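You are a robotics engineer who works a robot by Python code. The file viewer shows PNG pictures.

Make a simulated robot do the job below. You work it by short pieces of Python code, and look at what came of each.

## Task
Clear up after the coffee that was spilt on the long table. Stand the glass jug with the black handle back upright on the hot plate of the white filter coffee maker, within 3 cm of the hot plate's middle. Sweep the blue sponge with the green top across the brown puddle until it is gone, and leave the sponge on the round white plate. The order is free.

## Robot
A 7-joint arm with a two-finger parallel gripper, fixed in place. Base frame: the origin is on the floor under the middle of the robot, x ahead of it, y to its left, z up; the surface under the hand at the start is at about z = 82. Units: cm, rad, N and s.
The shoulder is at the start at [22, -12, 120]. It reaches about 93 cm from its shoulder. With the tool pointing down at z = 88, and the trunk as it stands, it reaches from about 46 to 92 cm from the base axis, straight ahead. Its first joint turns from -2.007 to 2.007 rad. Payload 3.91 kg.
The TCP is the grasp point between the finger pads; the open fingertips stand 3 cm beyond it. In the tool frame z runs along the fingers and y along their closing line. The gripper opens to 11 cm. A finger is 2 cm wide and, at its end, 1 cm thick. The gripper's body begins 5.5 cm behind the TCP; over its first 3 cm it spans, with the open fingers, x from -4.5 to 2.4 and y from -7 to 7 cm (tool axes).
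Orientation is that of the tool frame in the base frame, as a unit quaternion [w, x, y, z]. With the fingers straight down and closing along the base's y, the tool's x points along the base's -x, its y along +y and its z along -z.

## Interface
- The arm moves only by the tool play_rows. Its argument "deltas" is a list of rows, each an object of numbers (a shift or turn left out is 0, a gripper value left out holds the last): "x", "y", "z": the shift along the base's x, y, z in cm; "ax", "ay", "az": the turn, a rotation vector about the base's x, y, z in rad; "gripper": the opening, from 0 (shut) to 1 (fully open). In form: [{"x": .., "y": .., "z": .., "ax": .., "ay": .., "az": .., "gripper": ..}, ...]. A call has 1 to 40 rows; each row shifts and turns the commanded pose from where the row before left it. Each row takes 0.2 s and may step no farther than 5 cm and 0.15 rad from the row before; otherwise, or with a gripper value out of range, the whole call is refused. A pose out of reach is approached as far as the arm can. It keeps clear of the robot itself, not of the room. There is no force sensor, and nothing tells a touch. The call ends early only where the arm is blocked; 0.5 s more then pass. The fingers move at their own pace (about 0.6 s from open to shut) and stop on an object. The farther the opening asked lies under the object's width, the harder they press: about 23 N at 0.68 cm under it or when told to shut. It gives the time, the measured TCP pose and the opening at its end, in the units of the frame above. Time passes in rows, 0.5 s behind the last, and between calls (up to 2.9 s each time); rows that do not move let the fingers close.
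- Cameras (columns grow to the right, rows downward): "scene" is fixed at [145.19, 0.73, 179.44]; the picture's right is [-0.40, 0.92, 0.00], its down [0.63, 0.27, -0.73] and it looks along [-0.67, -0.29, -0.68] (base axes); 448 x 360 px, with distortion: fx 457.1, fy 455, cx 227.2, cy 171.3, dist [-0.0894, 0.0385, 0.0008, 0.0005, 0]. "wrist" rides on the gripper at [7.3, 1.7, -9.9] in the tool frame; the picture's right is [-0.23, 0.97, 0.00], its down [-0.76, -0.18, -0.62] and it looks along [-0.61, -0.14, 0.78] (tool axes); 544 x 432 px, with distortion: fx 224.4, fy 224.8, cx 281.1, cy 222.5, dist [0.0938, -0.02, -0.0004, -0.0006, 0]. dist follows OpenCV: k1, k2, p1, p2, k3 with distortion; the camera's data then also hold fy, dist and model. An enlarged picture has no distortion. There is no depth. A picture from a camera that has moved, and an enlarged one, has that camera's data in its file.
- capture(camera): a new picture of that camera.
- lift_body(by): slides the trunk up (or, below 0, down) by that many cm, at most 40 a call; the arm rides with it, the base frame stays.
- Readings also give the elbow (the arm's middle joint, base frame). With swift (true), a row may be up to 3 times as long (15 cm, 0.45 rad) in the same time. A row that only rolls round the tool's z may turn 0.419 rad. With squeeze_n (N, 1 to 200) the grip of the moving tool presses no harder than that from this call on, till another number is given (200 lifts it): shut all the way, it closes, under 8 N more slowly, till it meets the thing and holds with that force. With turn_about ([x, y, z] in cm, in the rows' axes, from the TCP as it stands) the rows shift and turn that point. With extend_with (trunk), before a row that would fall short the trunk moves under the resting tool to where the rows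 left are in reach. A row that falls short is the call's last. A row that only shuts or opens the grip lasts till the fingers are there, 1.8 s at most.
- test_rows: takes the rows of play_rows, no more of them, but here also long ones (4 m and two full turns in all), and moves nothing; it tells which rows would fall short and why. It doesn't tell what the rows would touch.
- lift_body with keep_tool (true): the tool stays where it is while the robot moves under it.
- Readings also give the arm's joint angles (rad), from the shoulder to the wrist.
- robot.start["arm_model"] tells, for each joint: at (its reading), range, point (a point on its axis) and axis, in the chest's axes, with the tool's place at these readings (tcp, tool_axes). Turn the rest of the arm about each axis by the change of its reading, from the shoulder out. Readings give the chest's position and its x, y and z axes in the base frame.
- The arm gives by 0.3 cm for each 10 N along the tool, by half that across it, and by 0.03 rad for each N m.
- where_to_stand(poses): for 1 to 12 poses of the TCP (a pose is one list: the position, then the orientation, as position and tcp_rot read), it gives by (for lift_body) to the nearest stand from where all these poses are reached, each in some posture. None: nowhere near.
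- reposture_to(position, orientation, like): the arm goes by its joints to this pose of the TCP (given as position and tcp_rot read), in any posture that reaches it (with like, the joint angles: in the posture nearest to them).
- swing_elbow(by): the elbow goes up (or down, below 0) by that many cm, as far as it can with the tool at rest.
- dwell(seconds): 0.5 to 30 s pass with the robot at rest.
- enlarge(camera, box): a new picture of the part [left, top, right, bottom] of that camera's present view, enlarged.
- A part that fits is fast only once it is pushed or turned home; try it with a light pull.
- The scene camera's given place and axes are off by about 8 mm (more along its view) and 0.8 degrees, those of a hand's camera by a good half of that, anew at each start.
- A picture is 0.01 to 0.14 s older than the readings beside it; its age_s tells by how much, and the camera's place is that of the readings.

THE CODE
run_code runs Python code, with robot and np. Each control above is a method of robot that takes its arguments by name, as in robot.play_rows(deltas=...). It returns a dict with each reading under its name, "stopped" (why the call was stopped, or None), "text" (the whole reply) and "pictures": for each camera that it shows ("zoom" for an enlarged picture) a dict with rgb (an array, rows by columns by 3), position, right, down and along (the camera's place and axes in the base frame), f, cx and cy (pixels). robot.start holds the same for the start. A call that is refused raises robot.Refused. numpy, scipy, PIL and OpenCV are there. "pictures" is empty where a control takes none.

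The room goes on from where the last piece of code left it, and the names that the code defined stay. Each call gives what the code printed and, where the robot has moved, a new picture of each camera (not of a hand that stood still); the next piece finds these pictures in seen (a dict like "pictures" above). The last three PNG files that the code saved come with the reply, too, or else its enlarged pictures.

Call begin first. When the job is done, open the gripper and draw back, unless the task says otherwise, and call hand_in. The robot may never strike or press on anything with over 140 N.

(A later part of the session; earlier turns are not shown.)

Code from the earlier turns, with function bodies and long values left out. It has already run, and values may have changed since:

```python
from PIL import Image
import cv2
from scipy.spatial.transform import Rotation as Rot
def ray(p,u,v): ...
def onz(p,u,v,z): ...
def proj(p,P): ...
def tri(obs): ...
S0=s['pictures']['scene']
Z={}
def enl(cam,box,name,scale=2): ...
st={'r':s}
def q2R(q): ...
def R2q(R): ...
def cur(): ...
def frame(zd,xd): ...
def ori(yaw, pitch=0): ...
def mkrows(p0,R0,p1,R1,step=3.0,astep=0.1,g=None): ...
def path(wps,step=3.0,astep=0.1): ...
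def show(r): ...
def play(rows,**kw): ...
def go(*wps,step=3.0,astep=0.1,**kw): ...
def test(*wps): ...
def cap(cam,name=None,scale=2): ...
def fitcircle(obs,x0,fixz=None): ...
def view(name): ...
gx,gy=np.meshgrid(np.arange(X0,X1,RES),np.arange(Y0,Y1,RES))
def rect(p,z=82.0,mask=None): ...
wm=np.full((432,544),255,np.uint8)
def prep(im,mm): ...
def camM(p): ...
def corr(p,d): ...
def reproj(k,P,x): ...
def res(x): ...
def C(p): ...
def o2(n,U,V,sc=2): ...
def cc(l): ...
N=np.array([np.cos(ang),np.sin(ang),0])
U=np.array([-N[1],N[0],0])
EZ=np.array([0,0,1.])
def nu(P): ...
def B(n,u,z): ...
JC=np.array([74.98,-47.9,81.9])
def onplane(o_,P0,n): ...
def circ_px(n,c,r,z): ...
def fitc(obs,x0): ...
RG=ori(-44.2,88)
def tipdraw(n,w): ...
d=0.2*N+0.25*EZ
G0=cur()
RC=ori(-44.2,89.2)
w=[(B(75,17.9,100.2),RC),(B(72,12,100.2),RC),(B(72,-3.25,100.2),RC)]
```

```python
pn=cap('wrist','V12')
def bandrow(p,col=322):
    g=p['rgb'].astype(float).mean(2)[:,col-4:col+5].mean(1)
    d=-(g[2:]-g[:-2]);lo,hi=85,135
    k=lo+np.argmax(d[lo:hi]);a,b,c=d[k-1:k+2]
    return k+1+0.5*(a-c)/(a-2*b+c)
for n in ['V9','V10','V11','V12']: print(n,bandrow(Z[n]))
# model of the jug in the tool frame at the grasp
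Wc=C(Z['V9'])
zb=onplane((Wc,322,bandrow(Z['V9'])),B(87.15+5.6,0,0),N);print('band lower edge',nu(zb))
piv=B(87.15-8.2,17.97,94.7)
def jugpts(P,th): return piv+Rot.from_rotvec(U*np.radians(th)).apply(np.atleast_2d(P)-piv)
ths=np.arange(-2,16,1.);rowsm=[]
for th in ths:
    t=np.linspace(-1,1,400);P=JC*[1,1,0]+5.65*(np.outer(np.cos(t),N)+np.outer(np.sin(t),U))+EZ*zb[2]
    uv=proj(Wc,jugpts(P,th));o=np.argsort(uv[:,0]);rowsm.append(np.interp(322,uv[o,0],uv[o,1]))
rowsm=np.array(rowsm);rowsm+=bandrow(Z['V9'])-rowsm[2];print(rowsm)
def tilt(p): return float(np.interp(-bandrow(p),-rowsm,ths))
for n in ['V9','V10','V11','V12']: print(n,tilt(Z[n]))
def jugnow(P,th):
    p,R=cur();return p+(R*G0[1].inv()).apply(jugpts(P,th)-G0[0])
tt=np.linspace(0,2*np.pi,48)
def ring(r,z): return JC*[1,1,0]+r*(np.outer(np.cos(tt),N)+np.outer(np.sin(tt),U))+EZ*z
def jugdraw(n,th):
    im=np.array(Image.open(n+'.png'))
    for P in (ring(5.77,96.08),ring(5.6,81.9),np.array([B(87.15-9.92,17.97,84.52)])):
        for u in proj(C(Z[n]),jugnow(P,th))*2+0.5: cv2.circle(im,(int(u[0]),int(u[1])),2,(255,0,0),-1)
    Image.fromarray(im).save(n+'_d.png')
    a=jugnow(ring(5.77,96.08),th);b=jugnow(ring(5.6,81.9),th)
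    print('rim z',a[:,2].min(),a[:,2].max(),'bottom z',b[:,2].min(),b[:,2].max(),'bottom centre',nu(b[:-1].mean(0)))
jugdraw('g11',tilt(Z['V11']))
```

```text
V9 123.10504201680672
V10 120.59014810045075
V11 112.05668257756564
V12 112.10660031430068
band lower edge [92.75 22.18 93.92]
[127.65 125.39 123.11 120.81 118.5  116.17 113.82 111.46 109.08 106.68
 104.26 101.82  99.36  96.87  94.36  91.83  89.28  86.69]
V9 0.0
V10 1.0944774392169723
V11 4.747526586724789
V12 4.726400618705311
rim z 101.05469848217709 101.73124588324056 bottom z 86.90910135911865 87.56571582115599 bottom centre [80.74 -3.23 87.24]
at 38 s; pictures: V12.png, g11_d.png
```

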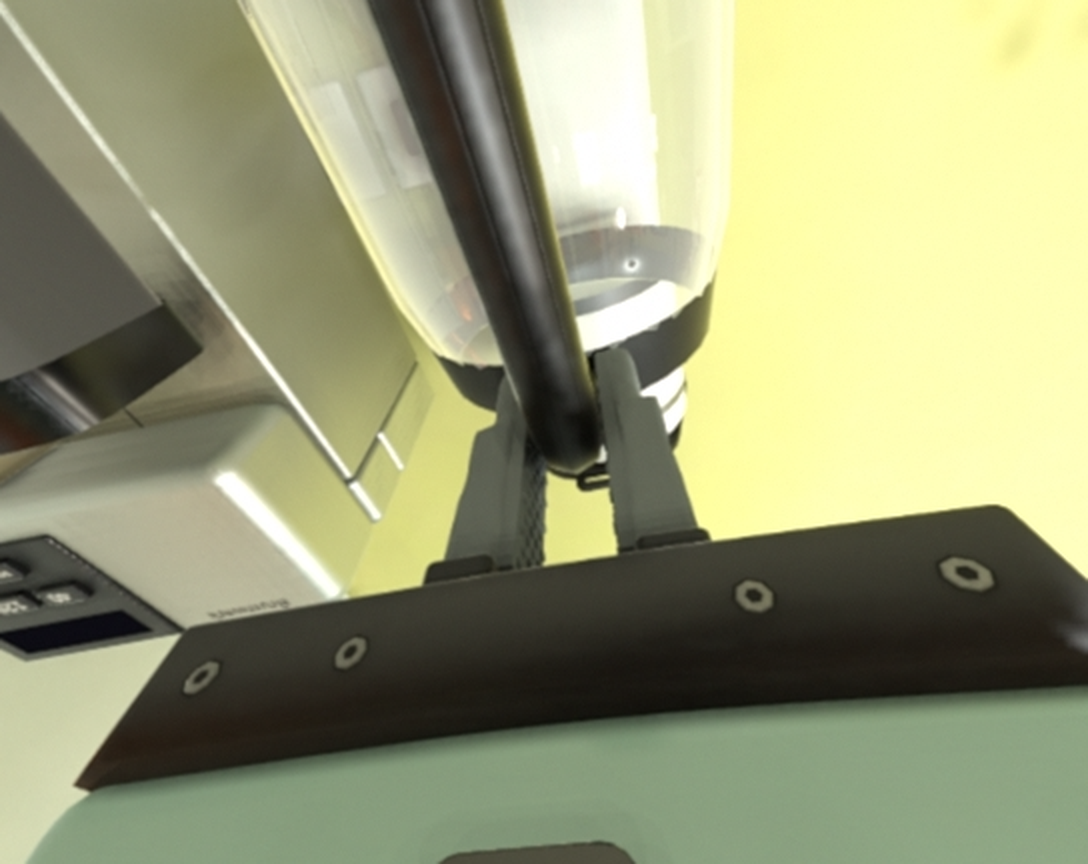

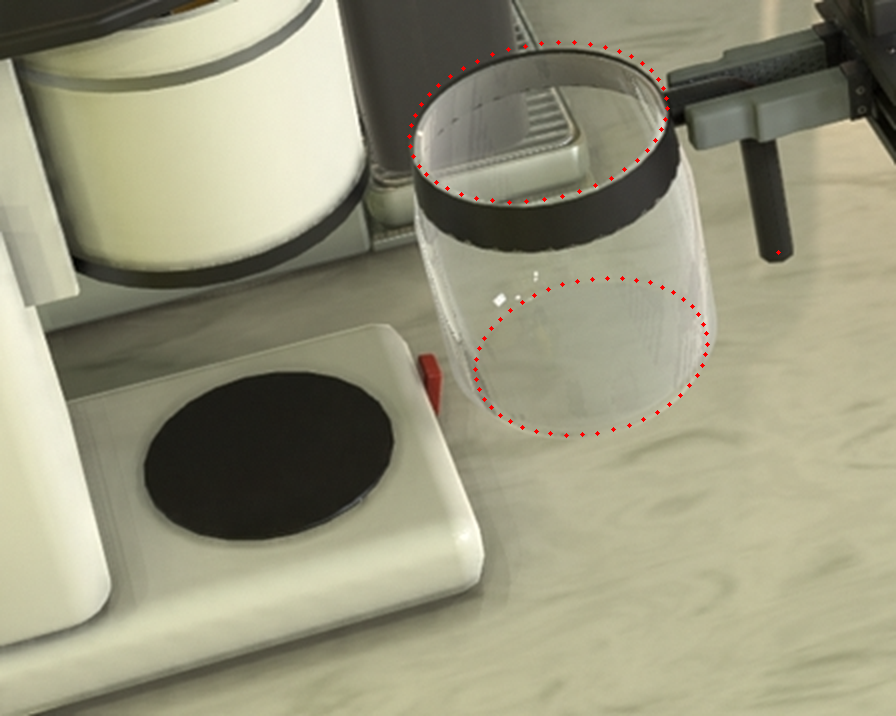

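```python
def jugtarget(n,u,zb_,th):
    Rt=Rot.from_rotvec(-U*np.radians(th))
    return piv+(B(n,u,zb_)-JC)+Rt.apply(G0[0]-piv), Rt*G0[1]
def jugstate(th):
    a=jugnow(ring(5.77,96.08),th);b=jugnow(ring(5.6,81.9),th)
    print('th %.2f'%th,'rim z %.2f %.2f'%(a[:,2].min(),a[:,2].max()),'bottom z %.2f %.2f'%(b[:,2].min(),b[:,2].max()),'bottom centre',nu(b[:-1].mean(0)))
play(path([jugtarget(83,-3.25,87.7,5.6)],step=1.0,astep=0.03))
view('V13');th=tilt(Z['V13']);jugstate(th)
enl('scene',[70,100,210,212],'g13');jugdraw('g13',th)
```

```text
t 38.7 pos [50.69, -53.58, 100.11] rot [0.677, 0.255, 0.634, -0.272] grip 1.81 stopped None
  q [1.689, 1.293, 0.564, 2.288, -0.668, -1.578, -0.653] elbow [19.52, -49.57, 127.09] chest [22.16, -0.1, 119.65]
th 9.52 rim z 100.90 101.67 bottom z 86.76 87.51 bottom centre [82.11 -3.12 87.13]
rim z 100.9010564936967 101.66512892568518 bottom z 86.76346217172846 87.50502293760982 bottom centre [82.11 -3.12 87.13]
at 39 s; pictures: scene, wrist, V13.png, g13.png, g13_d.png
```

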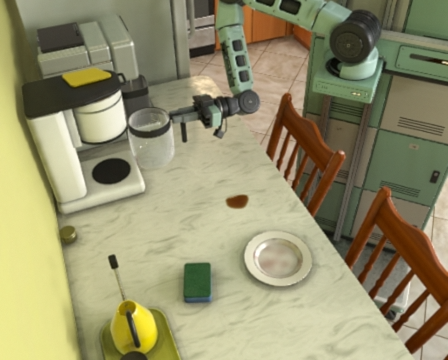

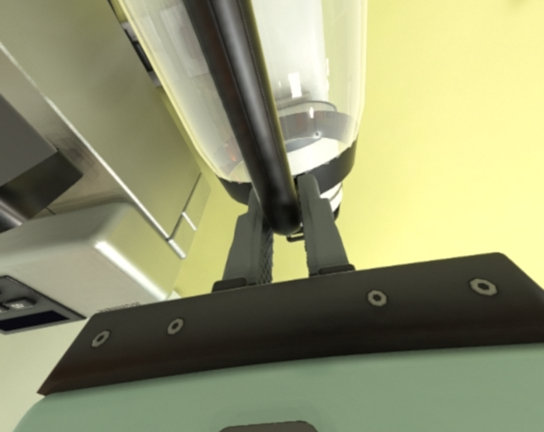

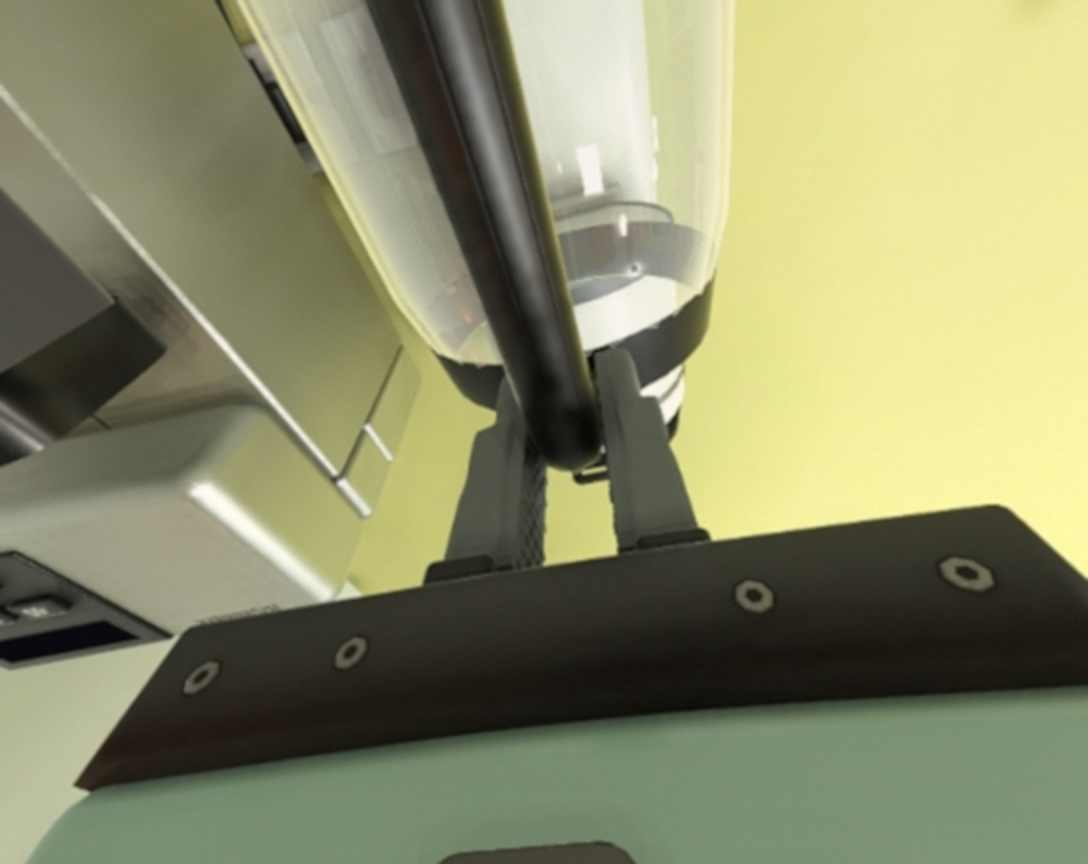

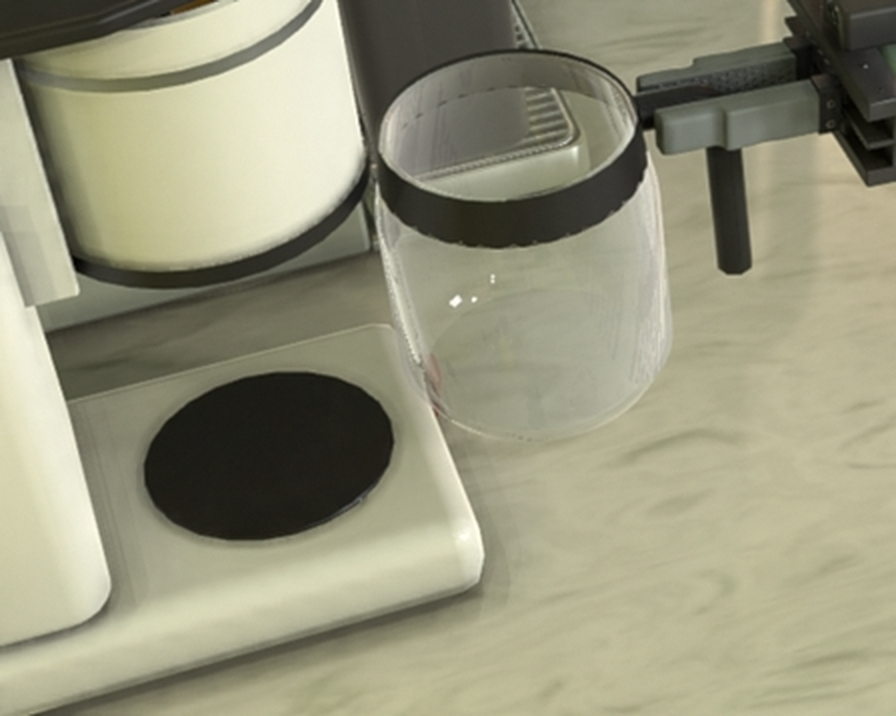

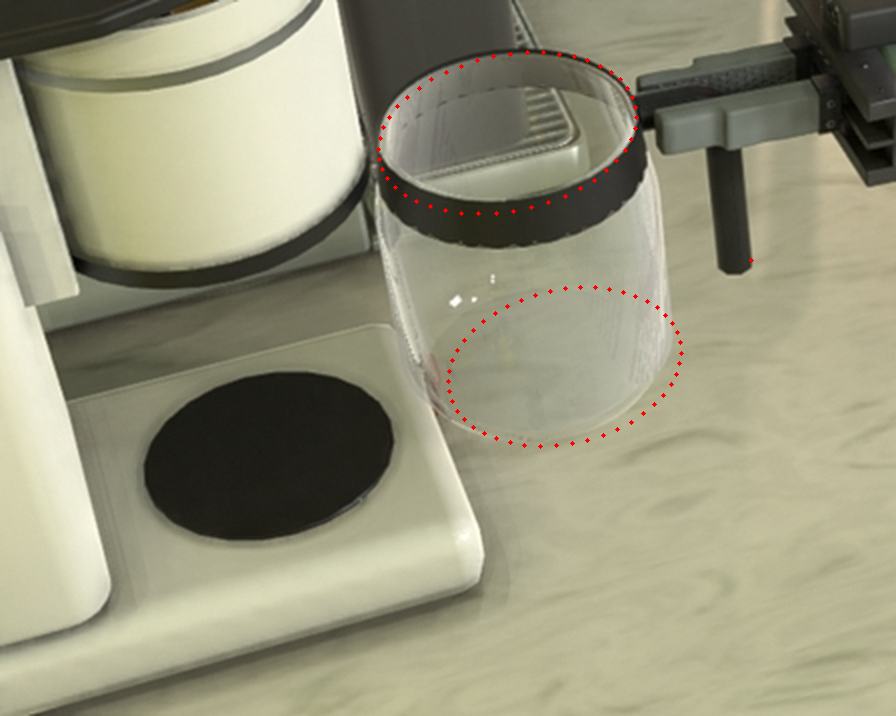

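```python
jugstate(5.4)
play(path([jugtarget(96.45,-3.25,87.75,6.6)],step=1.7,astep=0.03))
view('V14');jugstate(6.6)
enl('scene',[60,100,180,196],'g14');jugdraw('g14',6.6)
```

```text
th 5.40 rim z 101.84 101.91 bottom z 87.66 87.73 bottom centre [83.04 -3.12 87.69]
t 40.9 pos [60.19, -62.97, 100.33] rot [0.683, 0.251, 0.628, -0.275] grip 1.81 stopped None
  q [1.543, 1.33, 0.648, 1.888, -0.55, -1.325, -0.538] elbow [25.25, -49.57, 126.27] chest [22.1, -0.18, 120.01]
th 6.60 rim z 102.08 102.13 bottom z 87.90 87.95 bottom centre [96.37 -3.25 87.92]
rim z 102.07986350323863 102.1272312669046 bottom z 87.90068053848495 87.94665271812612 bottom centre [96.37 -3.25 87.92]
at 41 s; pictures: scene, wrist, V14.png, g14.png, g14_d.png
```

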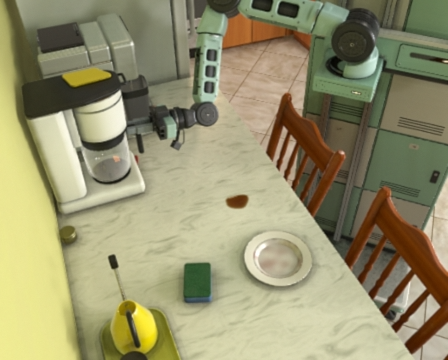

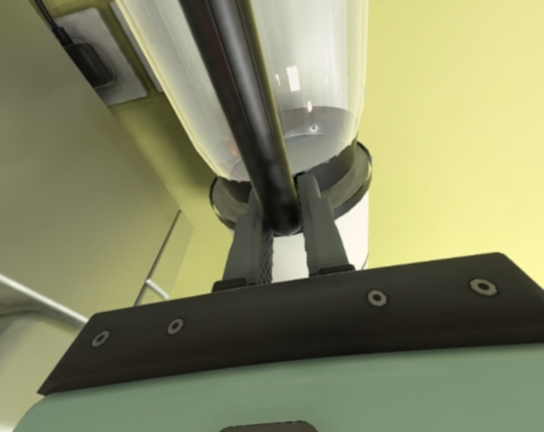

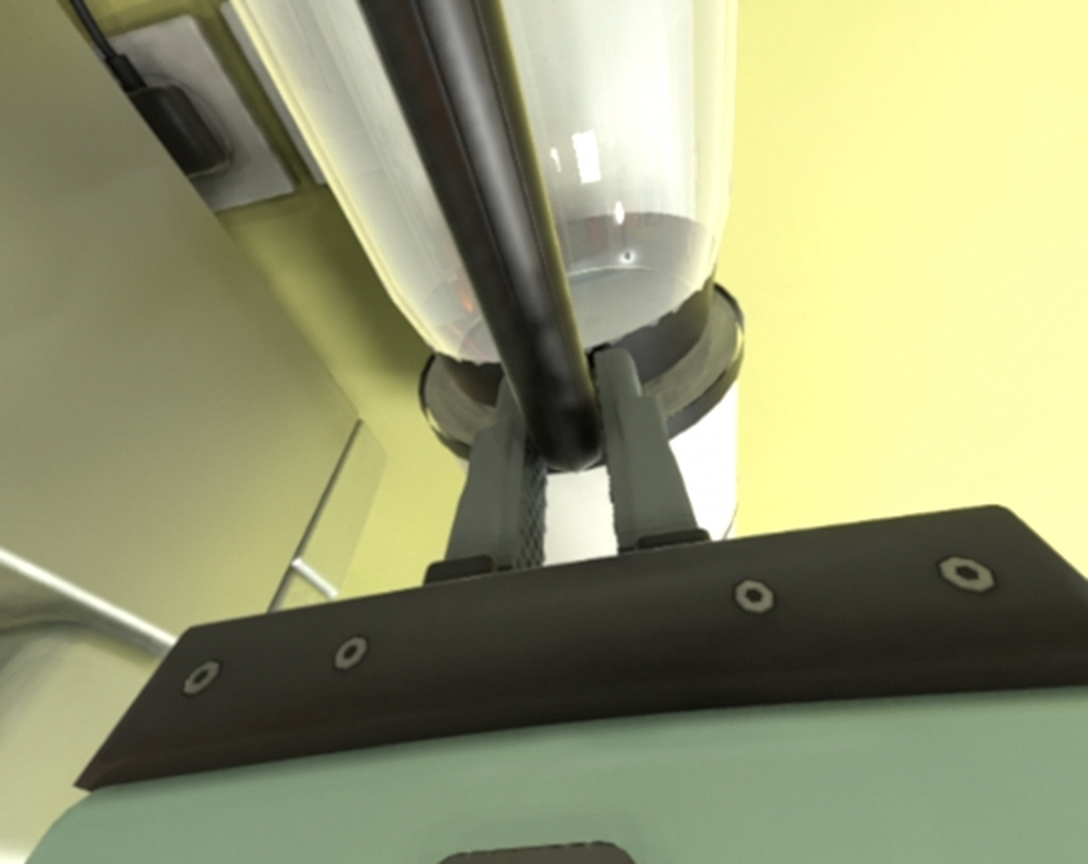

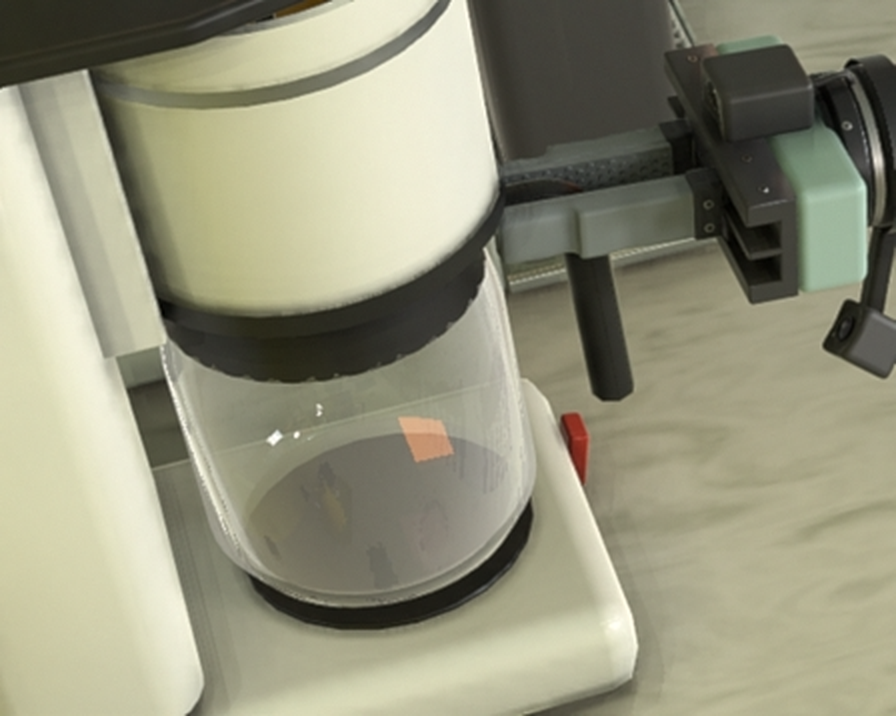

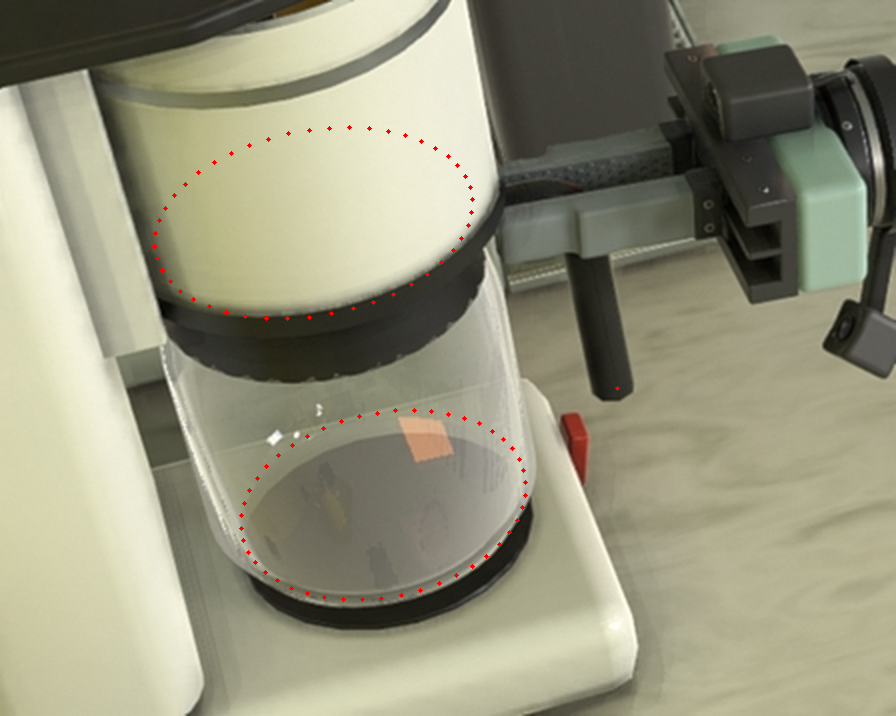

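```python
rv=-U*np.radians(0.8)/4
play([{'z':-0.3,'ax':rv[0],'ay':rv[1],'x':0.02,'y':-0.02}]*4)
view('V15');print(tilt(Z['V15']));jugstate(7.4)
enl('scene',[60,100,180,196],'g15')
```

```text
t 41.8 pos [60.4, -63.16, 99.3] rot [0.688, 0.25, 0.623, -0.276] grip 1.81 stopped None
  q [1.532, 1.361, 0.637, 1.857, -0.572, -1.34, -0.529] elbow [25.84, -49.94, 125.02] chest [22.09, -0.17, 120.02]
8.115616668311102
th 7.40 rim z 101.06 101.12 bottom z 86.88 86.94 bottom centre [96.65 -3.21 86.91]
at 42 s; pictures: scene, wrist, V15.png, g15.png
```

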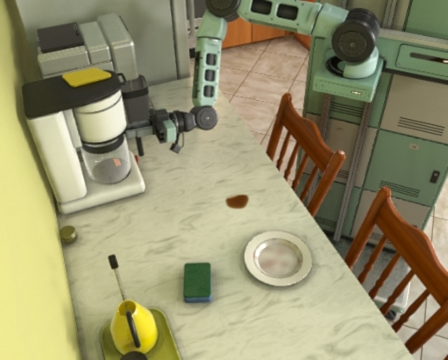

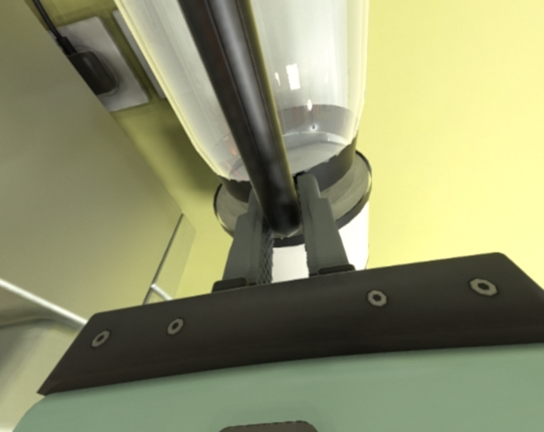

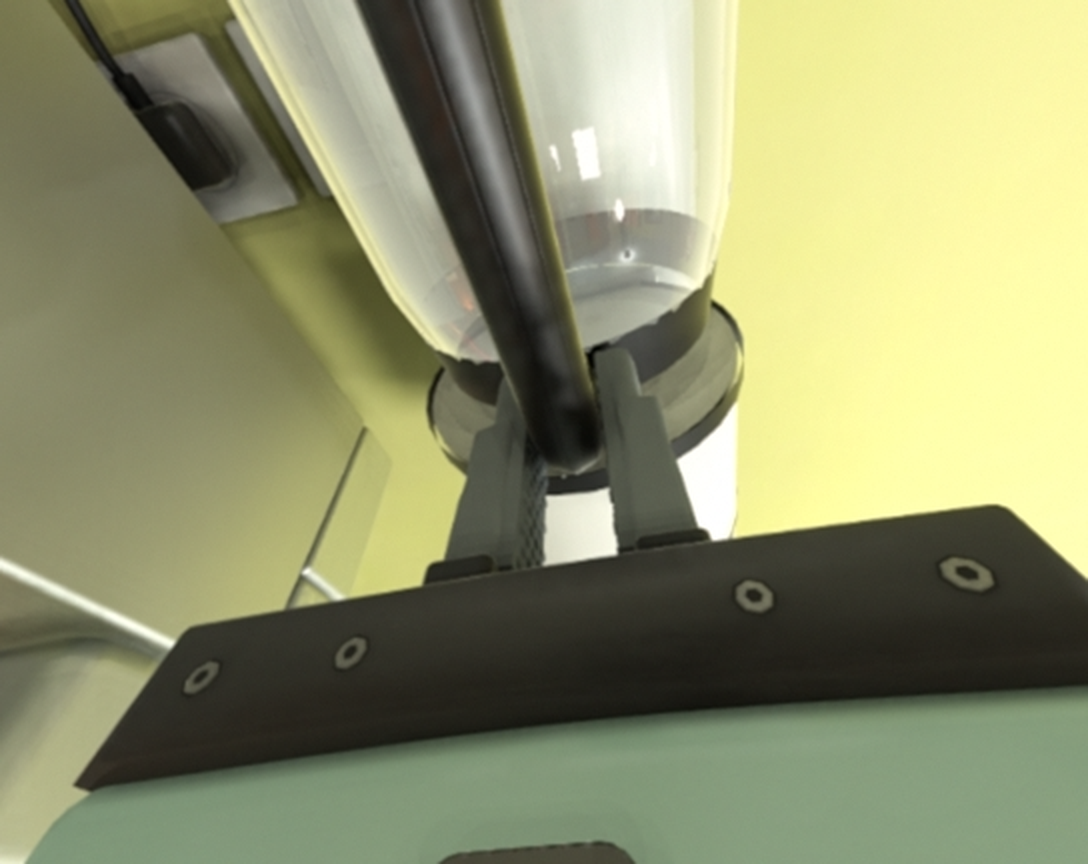

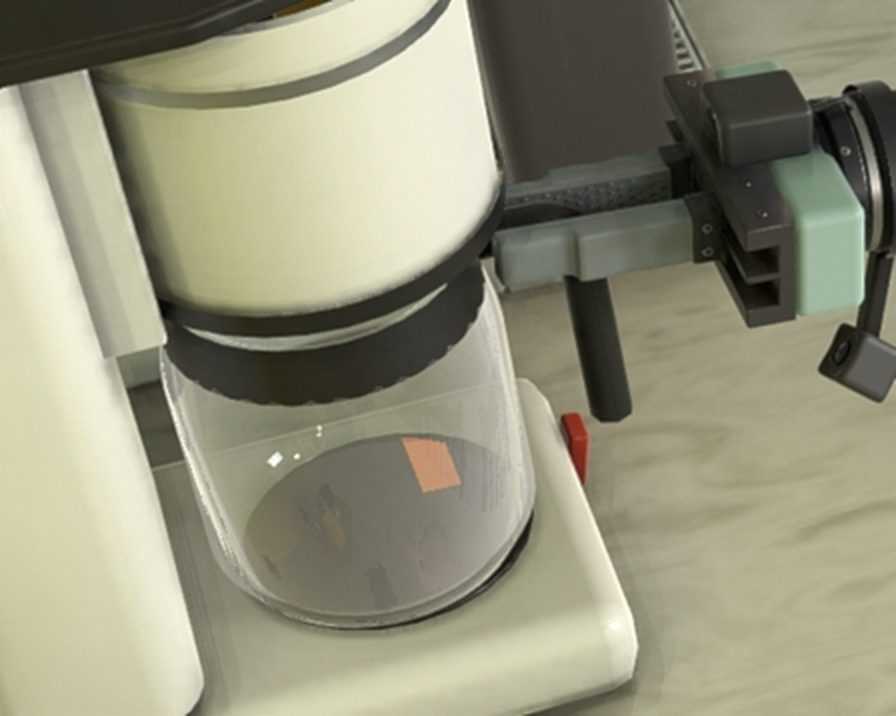

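```python
play([{'z':-0.1},{'z':-0.1},{},{}])
print(tilt(cap('wrist')))
play([{'gripper':0.2},{},{'gripper':0.45},{},{}])
p,R=cur()
go((p-N*8,R),step=1.5)
enl('scene',[60,100,180,196],'g16')
go((B(74,-1,101),ori(-44.2,68)),step=2);view('V16')
```

```text
t 42.7 pos [60.2, -63.15, 99.32] rot [0.691, 0.249, 0.62, -0.276] grip 1.81 stopped None
  q [1.532, 1.367, 0.635, 1.854, -0.579, -1.344, -0.525] elbow [25.6, -49.55, 124.52] chest [22.01, -0.09, 119.99]
8.137186448912018
t 44.7 pos [60.38, -63.2, 98.89] rot [0.685, 0.253, 0.624, -0.279] grip 4.98 stopped None
  q [1.529, 1.368, 0.634, 1.852, -0.564, -1.34, -0.534] elbow [25.81, -49.63, 124.61] chest [22.04, -0.14, 119.98]
t 46.5 pos [54.72, -57.43, 98.94] rot [0.685, 0.252, 0.624, -0.279] grip 4.98 stopped None
  q [1.614, 1.349, 0.585, 2.096, -0.632, -1.511, -0.604] elbow [22.34, -49.84, 125.38] chest [22.03, -0.13, 120.0]
t 48.0 pos [52.18, -52.37, 100.85] rot [0.518, 0.313, 0.768, -0.21] grip 4.98 stopped None
  q [1.637, 1.012, 0.667, 2.395, -0.18, -1.152, -0.618] elbow [22.23, -46.22, 137.59] chest [22.18, -0.14, 119.86]
at 48 s; pictures: scene, wrist, g16.png, V16.png
```

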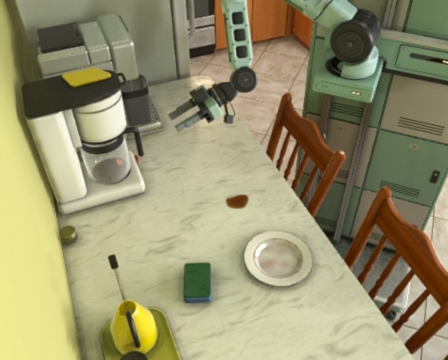

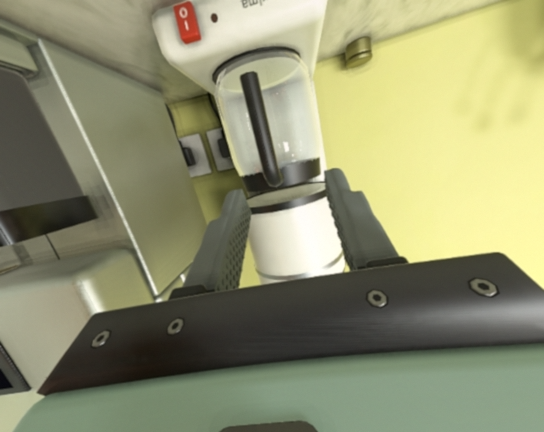

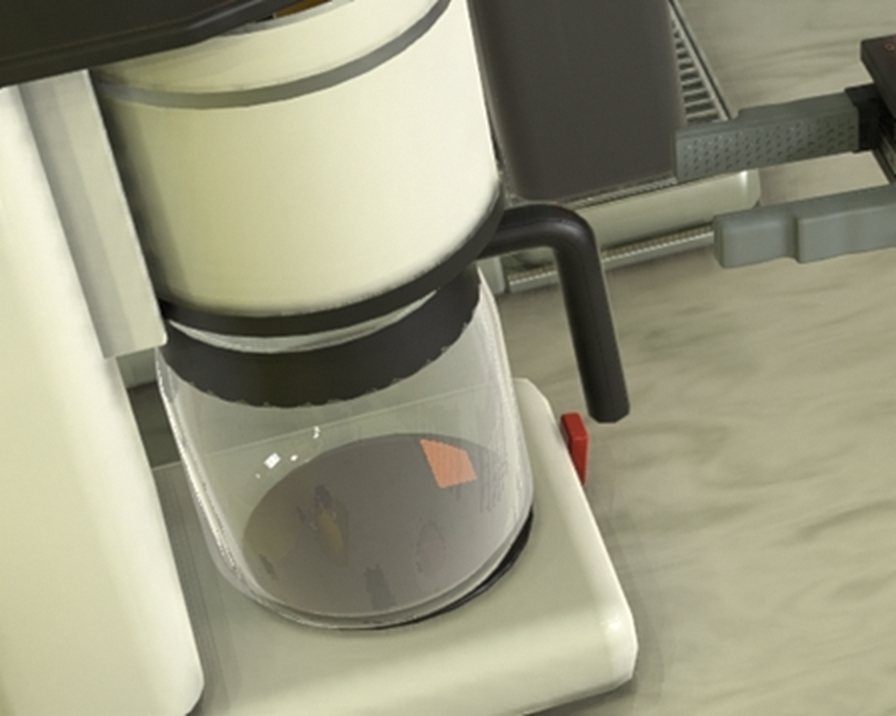

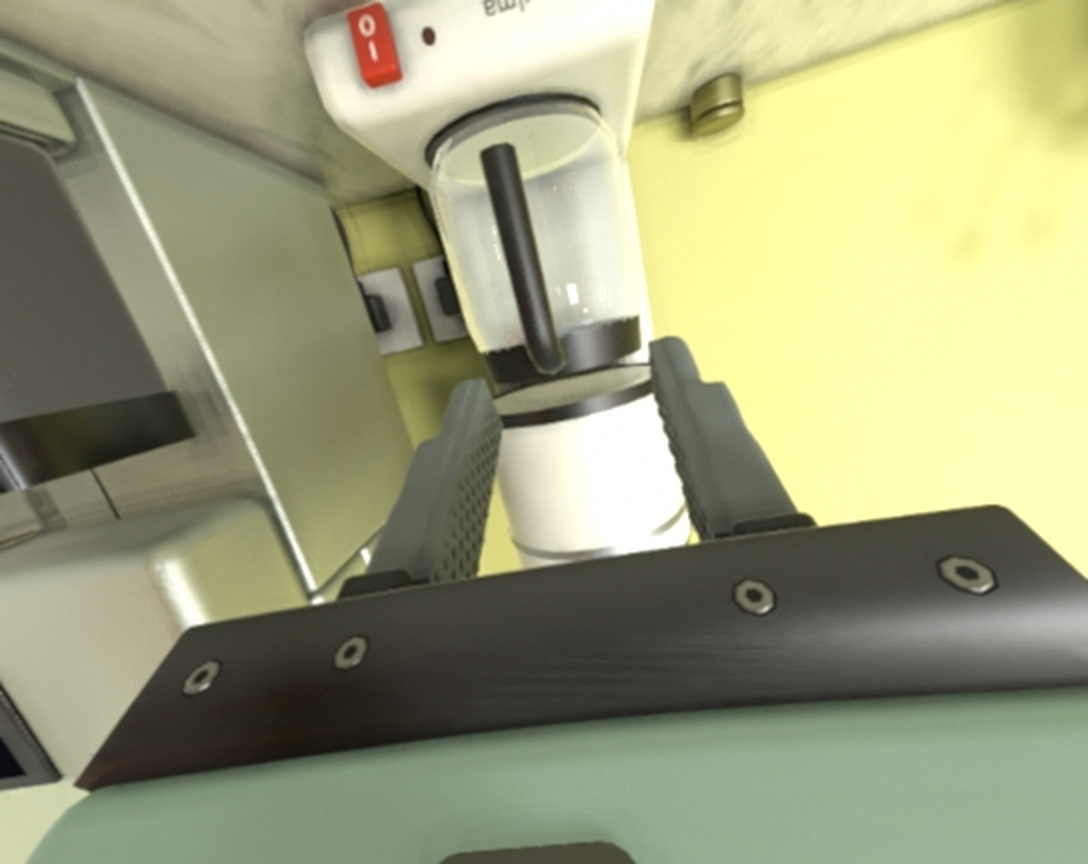

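```python
X,e=tri([(C(S0),112.5,261),o2('V7',873,233),o2('V8',914,257)]);print('spout tip',X,nu(X),e)
X,e=tri([(C(S0),124,299),o2('V7',968,57),o2('V8',1040,52)]);print('spout root',X,nu(X),e)
SP=np.array([90.0,-30.24,0]);
for pit in (0,8,15):
    test((B(68,8,104),ori(-20,30)),([78,-33,100],ori(24.7,pit)),(SP+[0,0,95],ori(24.7,pit)),(SP+[0,0,85.7],ori(24.7,pit)))
print(robot.where_to_stand(poses=[list(SP+[0,0,z])+R2q(ori(24.7,0)) for z in (85.7,92)]+[[60,-32,85.5]+R2q(ori(24.7,0))])['text'])
```

```text
spout tip [102.93 -41.93 102.16] [103.03  41.7  102.16] [0.13, 0.11, 0.05]
spout root [105.28 -39.28  92.4 ] [102.86  45.24  92.4 ] [0.58, 0.3, 0.31]
every row is in reach
every row is in reach
every row is in reach
by: None
at 48 s; pictures: scene, wrist
```

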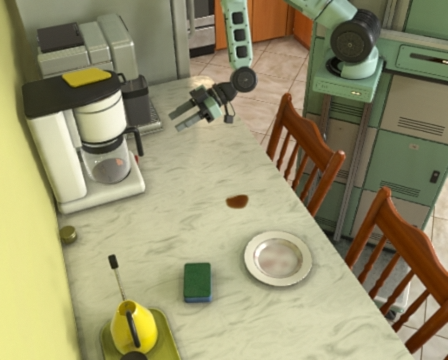

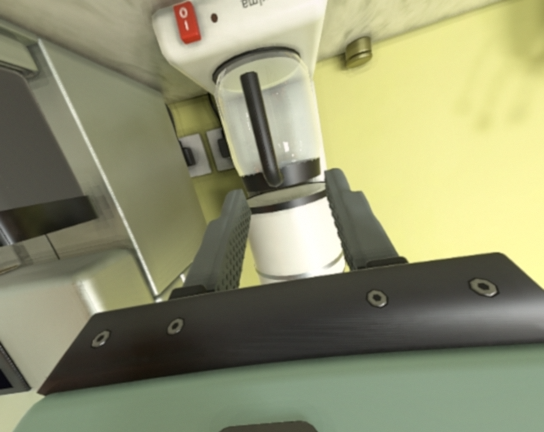

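```python
RS=ori(24.7,8)
play([{'gripper':0.9},{}])
go((B(68,8,104),ori(-20,30)),([78,-31,100],RS),(SP+[0,0,92],RS),step=3,astep=0.1)
view('V17');enl('wrist',[190,60,400,240],'sp17');enl('scene',[150,215,260,320],'g17')
```

```text
t 49.2 pos [52.18, -52.36, 100.88] rot [0.521, 0.311, 0.767, -0.211] grip 9.94 stopped None
  q [1.637, 1.014, 0.667, 2.395, -0.182, -1.157, -0.62] elbow [21.99, -45.91, 137.45] chest [22.18, -0.14, 119.86]
t 54.1 pos [90.17, -30.24, 92.2] rot [0.066, -0.214, 0.974, 0.016] grip 9.94 stopped None
  q [0.337, 1.279, 0.126, 0.857, -0.033, 0.908, -0.717] elbow [57.59, -24.16, 127.25] chest [22.17, -0.05, 119.92]
at 54 s; pictures: scene, wrist, V17.png, sp17.png, g17.png
```

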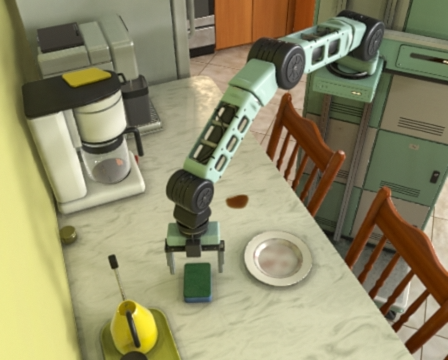

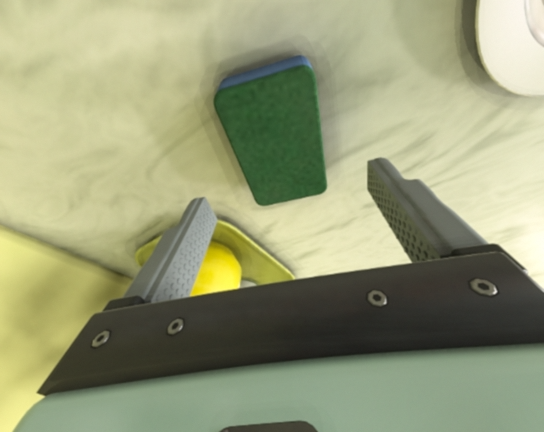

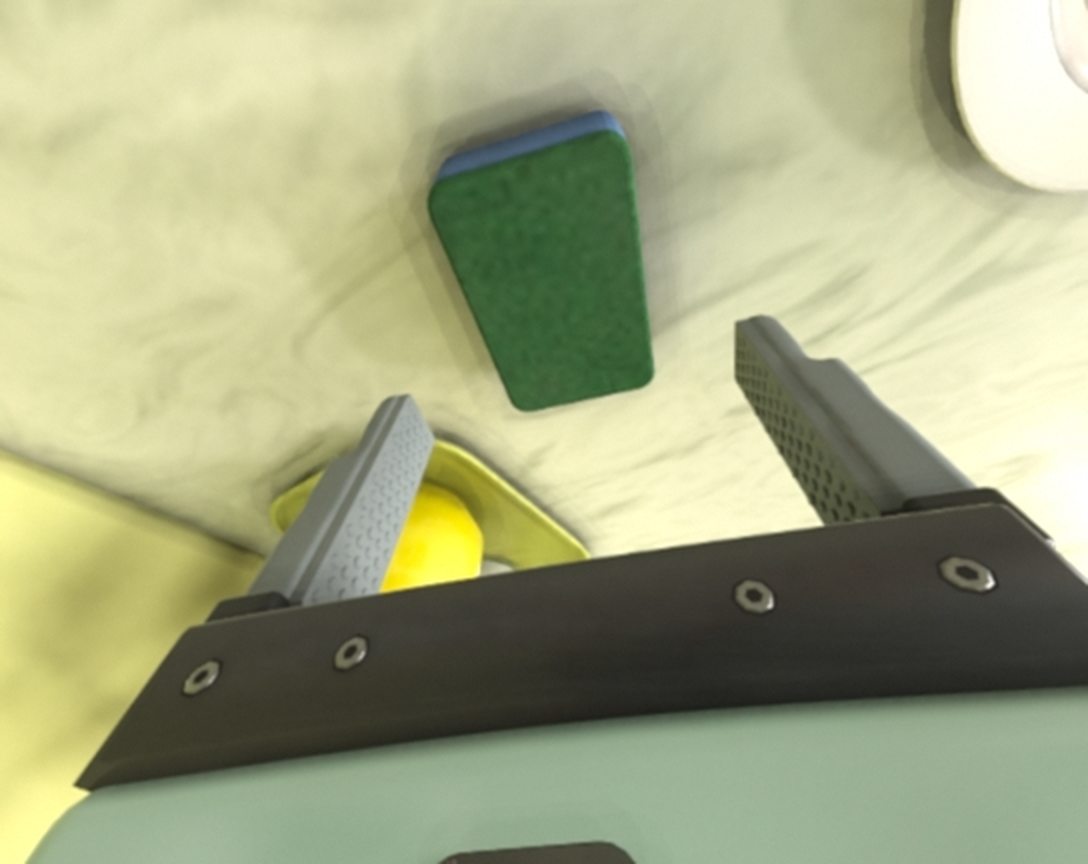

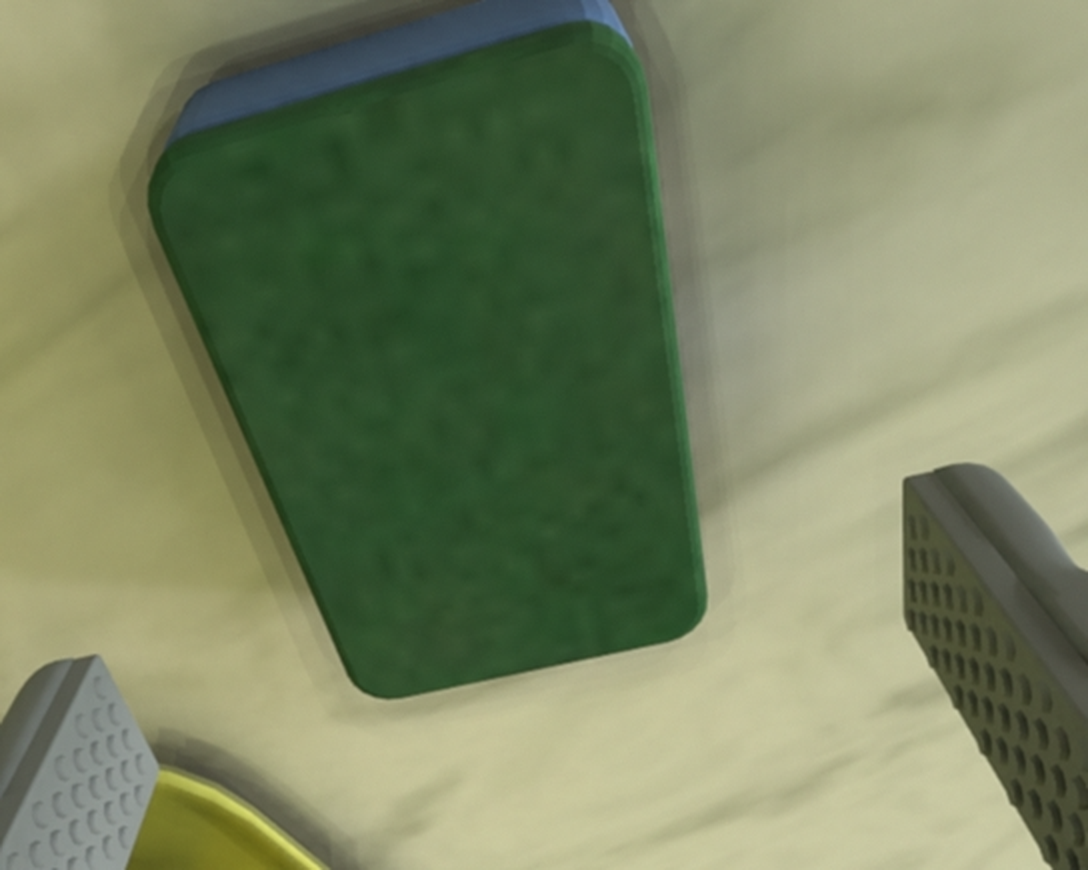

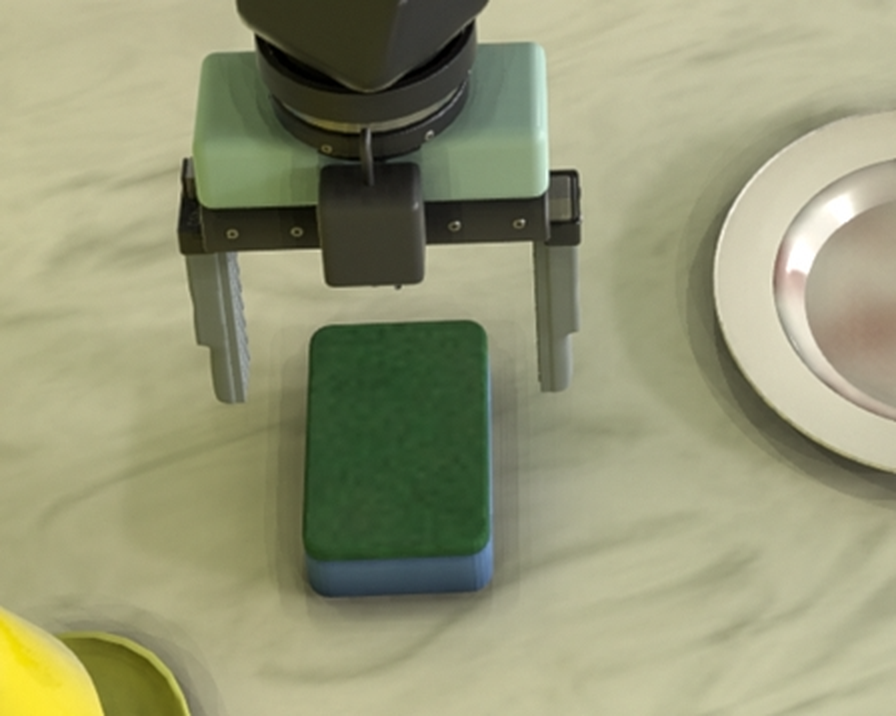

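```python
cs=[]
for a,b in [((160,162),(315,331)),((622,38),(481,327)),((700,626),(484,547)),((365,692),(309,551))]:
    X,e=tri([o2('sp17',*a),o2('g17',*b)]);cs.append(X);print(X,e,onz(*o2('sp17',*a),84.8))
cs=np.array(cs);SC=cs.mean(0);dl=(cs[2]+cs[3]-cs[0]-cs[1])/2;print(SC,np.degrees(np.arctan2(dl[1],dl[0])),np.linalg.norm(dl))
print('bottom edge',onplane(o2('g17',400,595),(cs[2]+cs[3])/2+0.25*dl/np.linalg.norm(dl),dl))
tgt=np.r_[SC[:2],83.9]-RS.apply([0,0,1.9]);print(tgt)
go((np.r_[tgt[:2],88],RS),(tgt,RS),step=1.2)
view('V18');enl('scene',[160,235,240,315],'g18')
```

```text
[ 87.14 -34.91  84.74] [0.1, 0.1] [ 87.09 -34.8   84.8 ]
[ 84.69 -29.45  84.79] [0.01, 0.01] [ 84.69 -29.45  84.8 ]
[ 92.94 -25.54  84.79] [0.0, 0.0] [ 92.93 -25.54  84.8 ]
[ 95.42 -31.09  84.8 ] [0.05, 0.05] [ 95.44 -31.13  84.8 ]
[ 90.05 -30.25  84.78] 25.043094675952194 9.125545203666924
bottom edge [ 94.41 -28.2   82.24]
[ 89.81 -30.36  85.78]
t 55.8 pos [89.87, -30.33, 85.73] rot [0.067, -0.214, 0.974, 0.015] grip 9.94 stopped None
  q [0.337, 1.403, 0.124, 0.792, -0.037, 0.846, -0.731] elbow [58.29, -24.09, 123.01] chest [22.17, -0.05, 119.91]
at 56 s; pictures: scene, wrist, V18.png, g18.png
```

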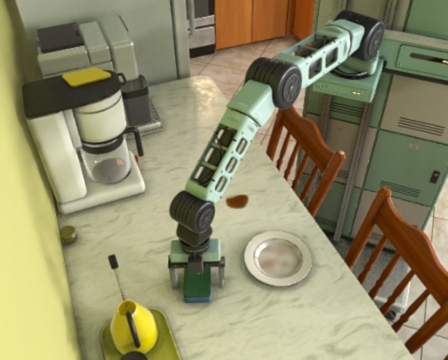

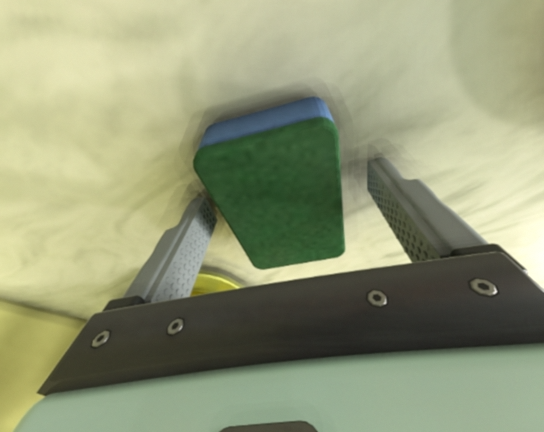

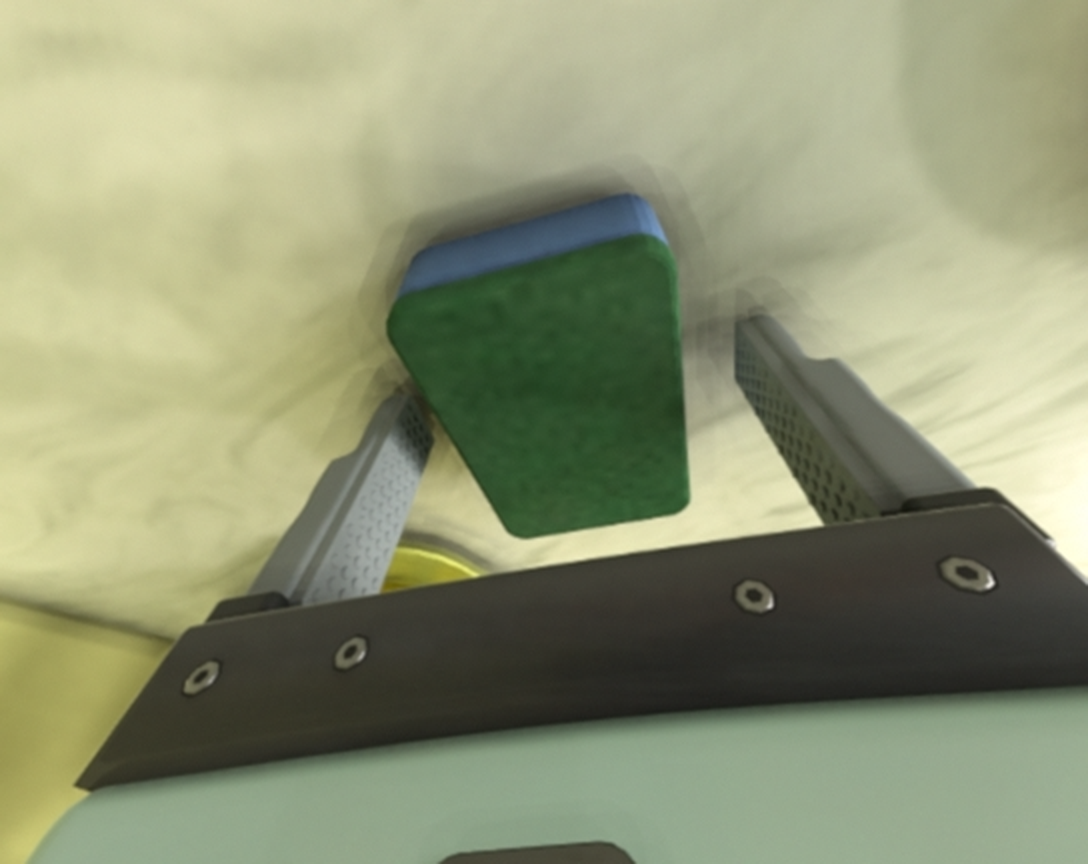

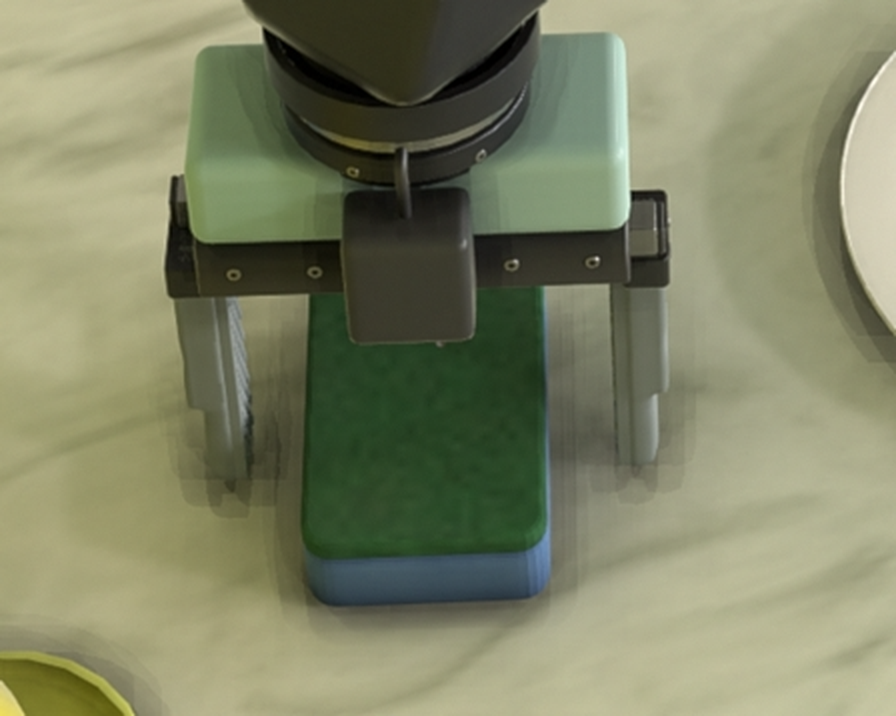

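```python
play([{'gripper':0.65},{},{'gripper':0.45},{},{}])
GS=cur();print(GS[0])
play([{'z':1.0}]*5)
view('V19')
PU=np.array([59.95,-32.0,81.9]);print(nu(PU))
# puddle outline
im,mm=rect(C(Z['V2']),81.9,wm);a=im.astype(int);m=(a[...,0]-a[...,2]>70)&(a[...,1]<120)&(np.hypot(gx-60,gy+32)<7)
print(gx[m].min(),gx[m].max(),gy[m].min(),gy[m].max(),gx[m].mean(),gy[m].mean())
```

```text
t 58.1 pos [89.82, -30.31, 85.76] rot [0.067, -0.213, 0.975, 0.012] grip 5.09 stopped None
  q [0.335, 1.398, 0.12, 0.803, -0.038, 0.838, -0.728] elbow [58.39, -24.08, 123.01] chest [22.16, -0.05, 119.91]
[ 89.82 -30.31  85.76]
t 59.5 pos [89.63, -30.26, 90.64] rot [0.067, -0.213, 0.975, 0.012] grip 5.08 stopped None
  q [0.339, 1.288, 0.122, 0.885, -0.038, 0.864, -0.719] elbow [57.6, -24.04, 126.89] chest [22.16, -0.05, 119.91]
[65.29 18.85 81.9 ]
56.999999999999744 62.69999999999969 -35.1499999999983 -29.59999999999809 60.0700367647056 -32.081341911762884
at 60 s; pictures: scene, wrist, V19.png
```

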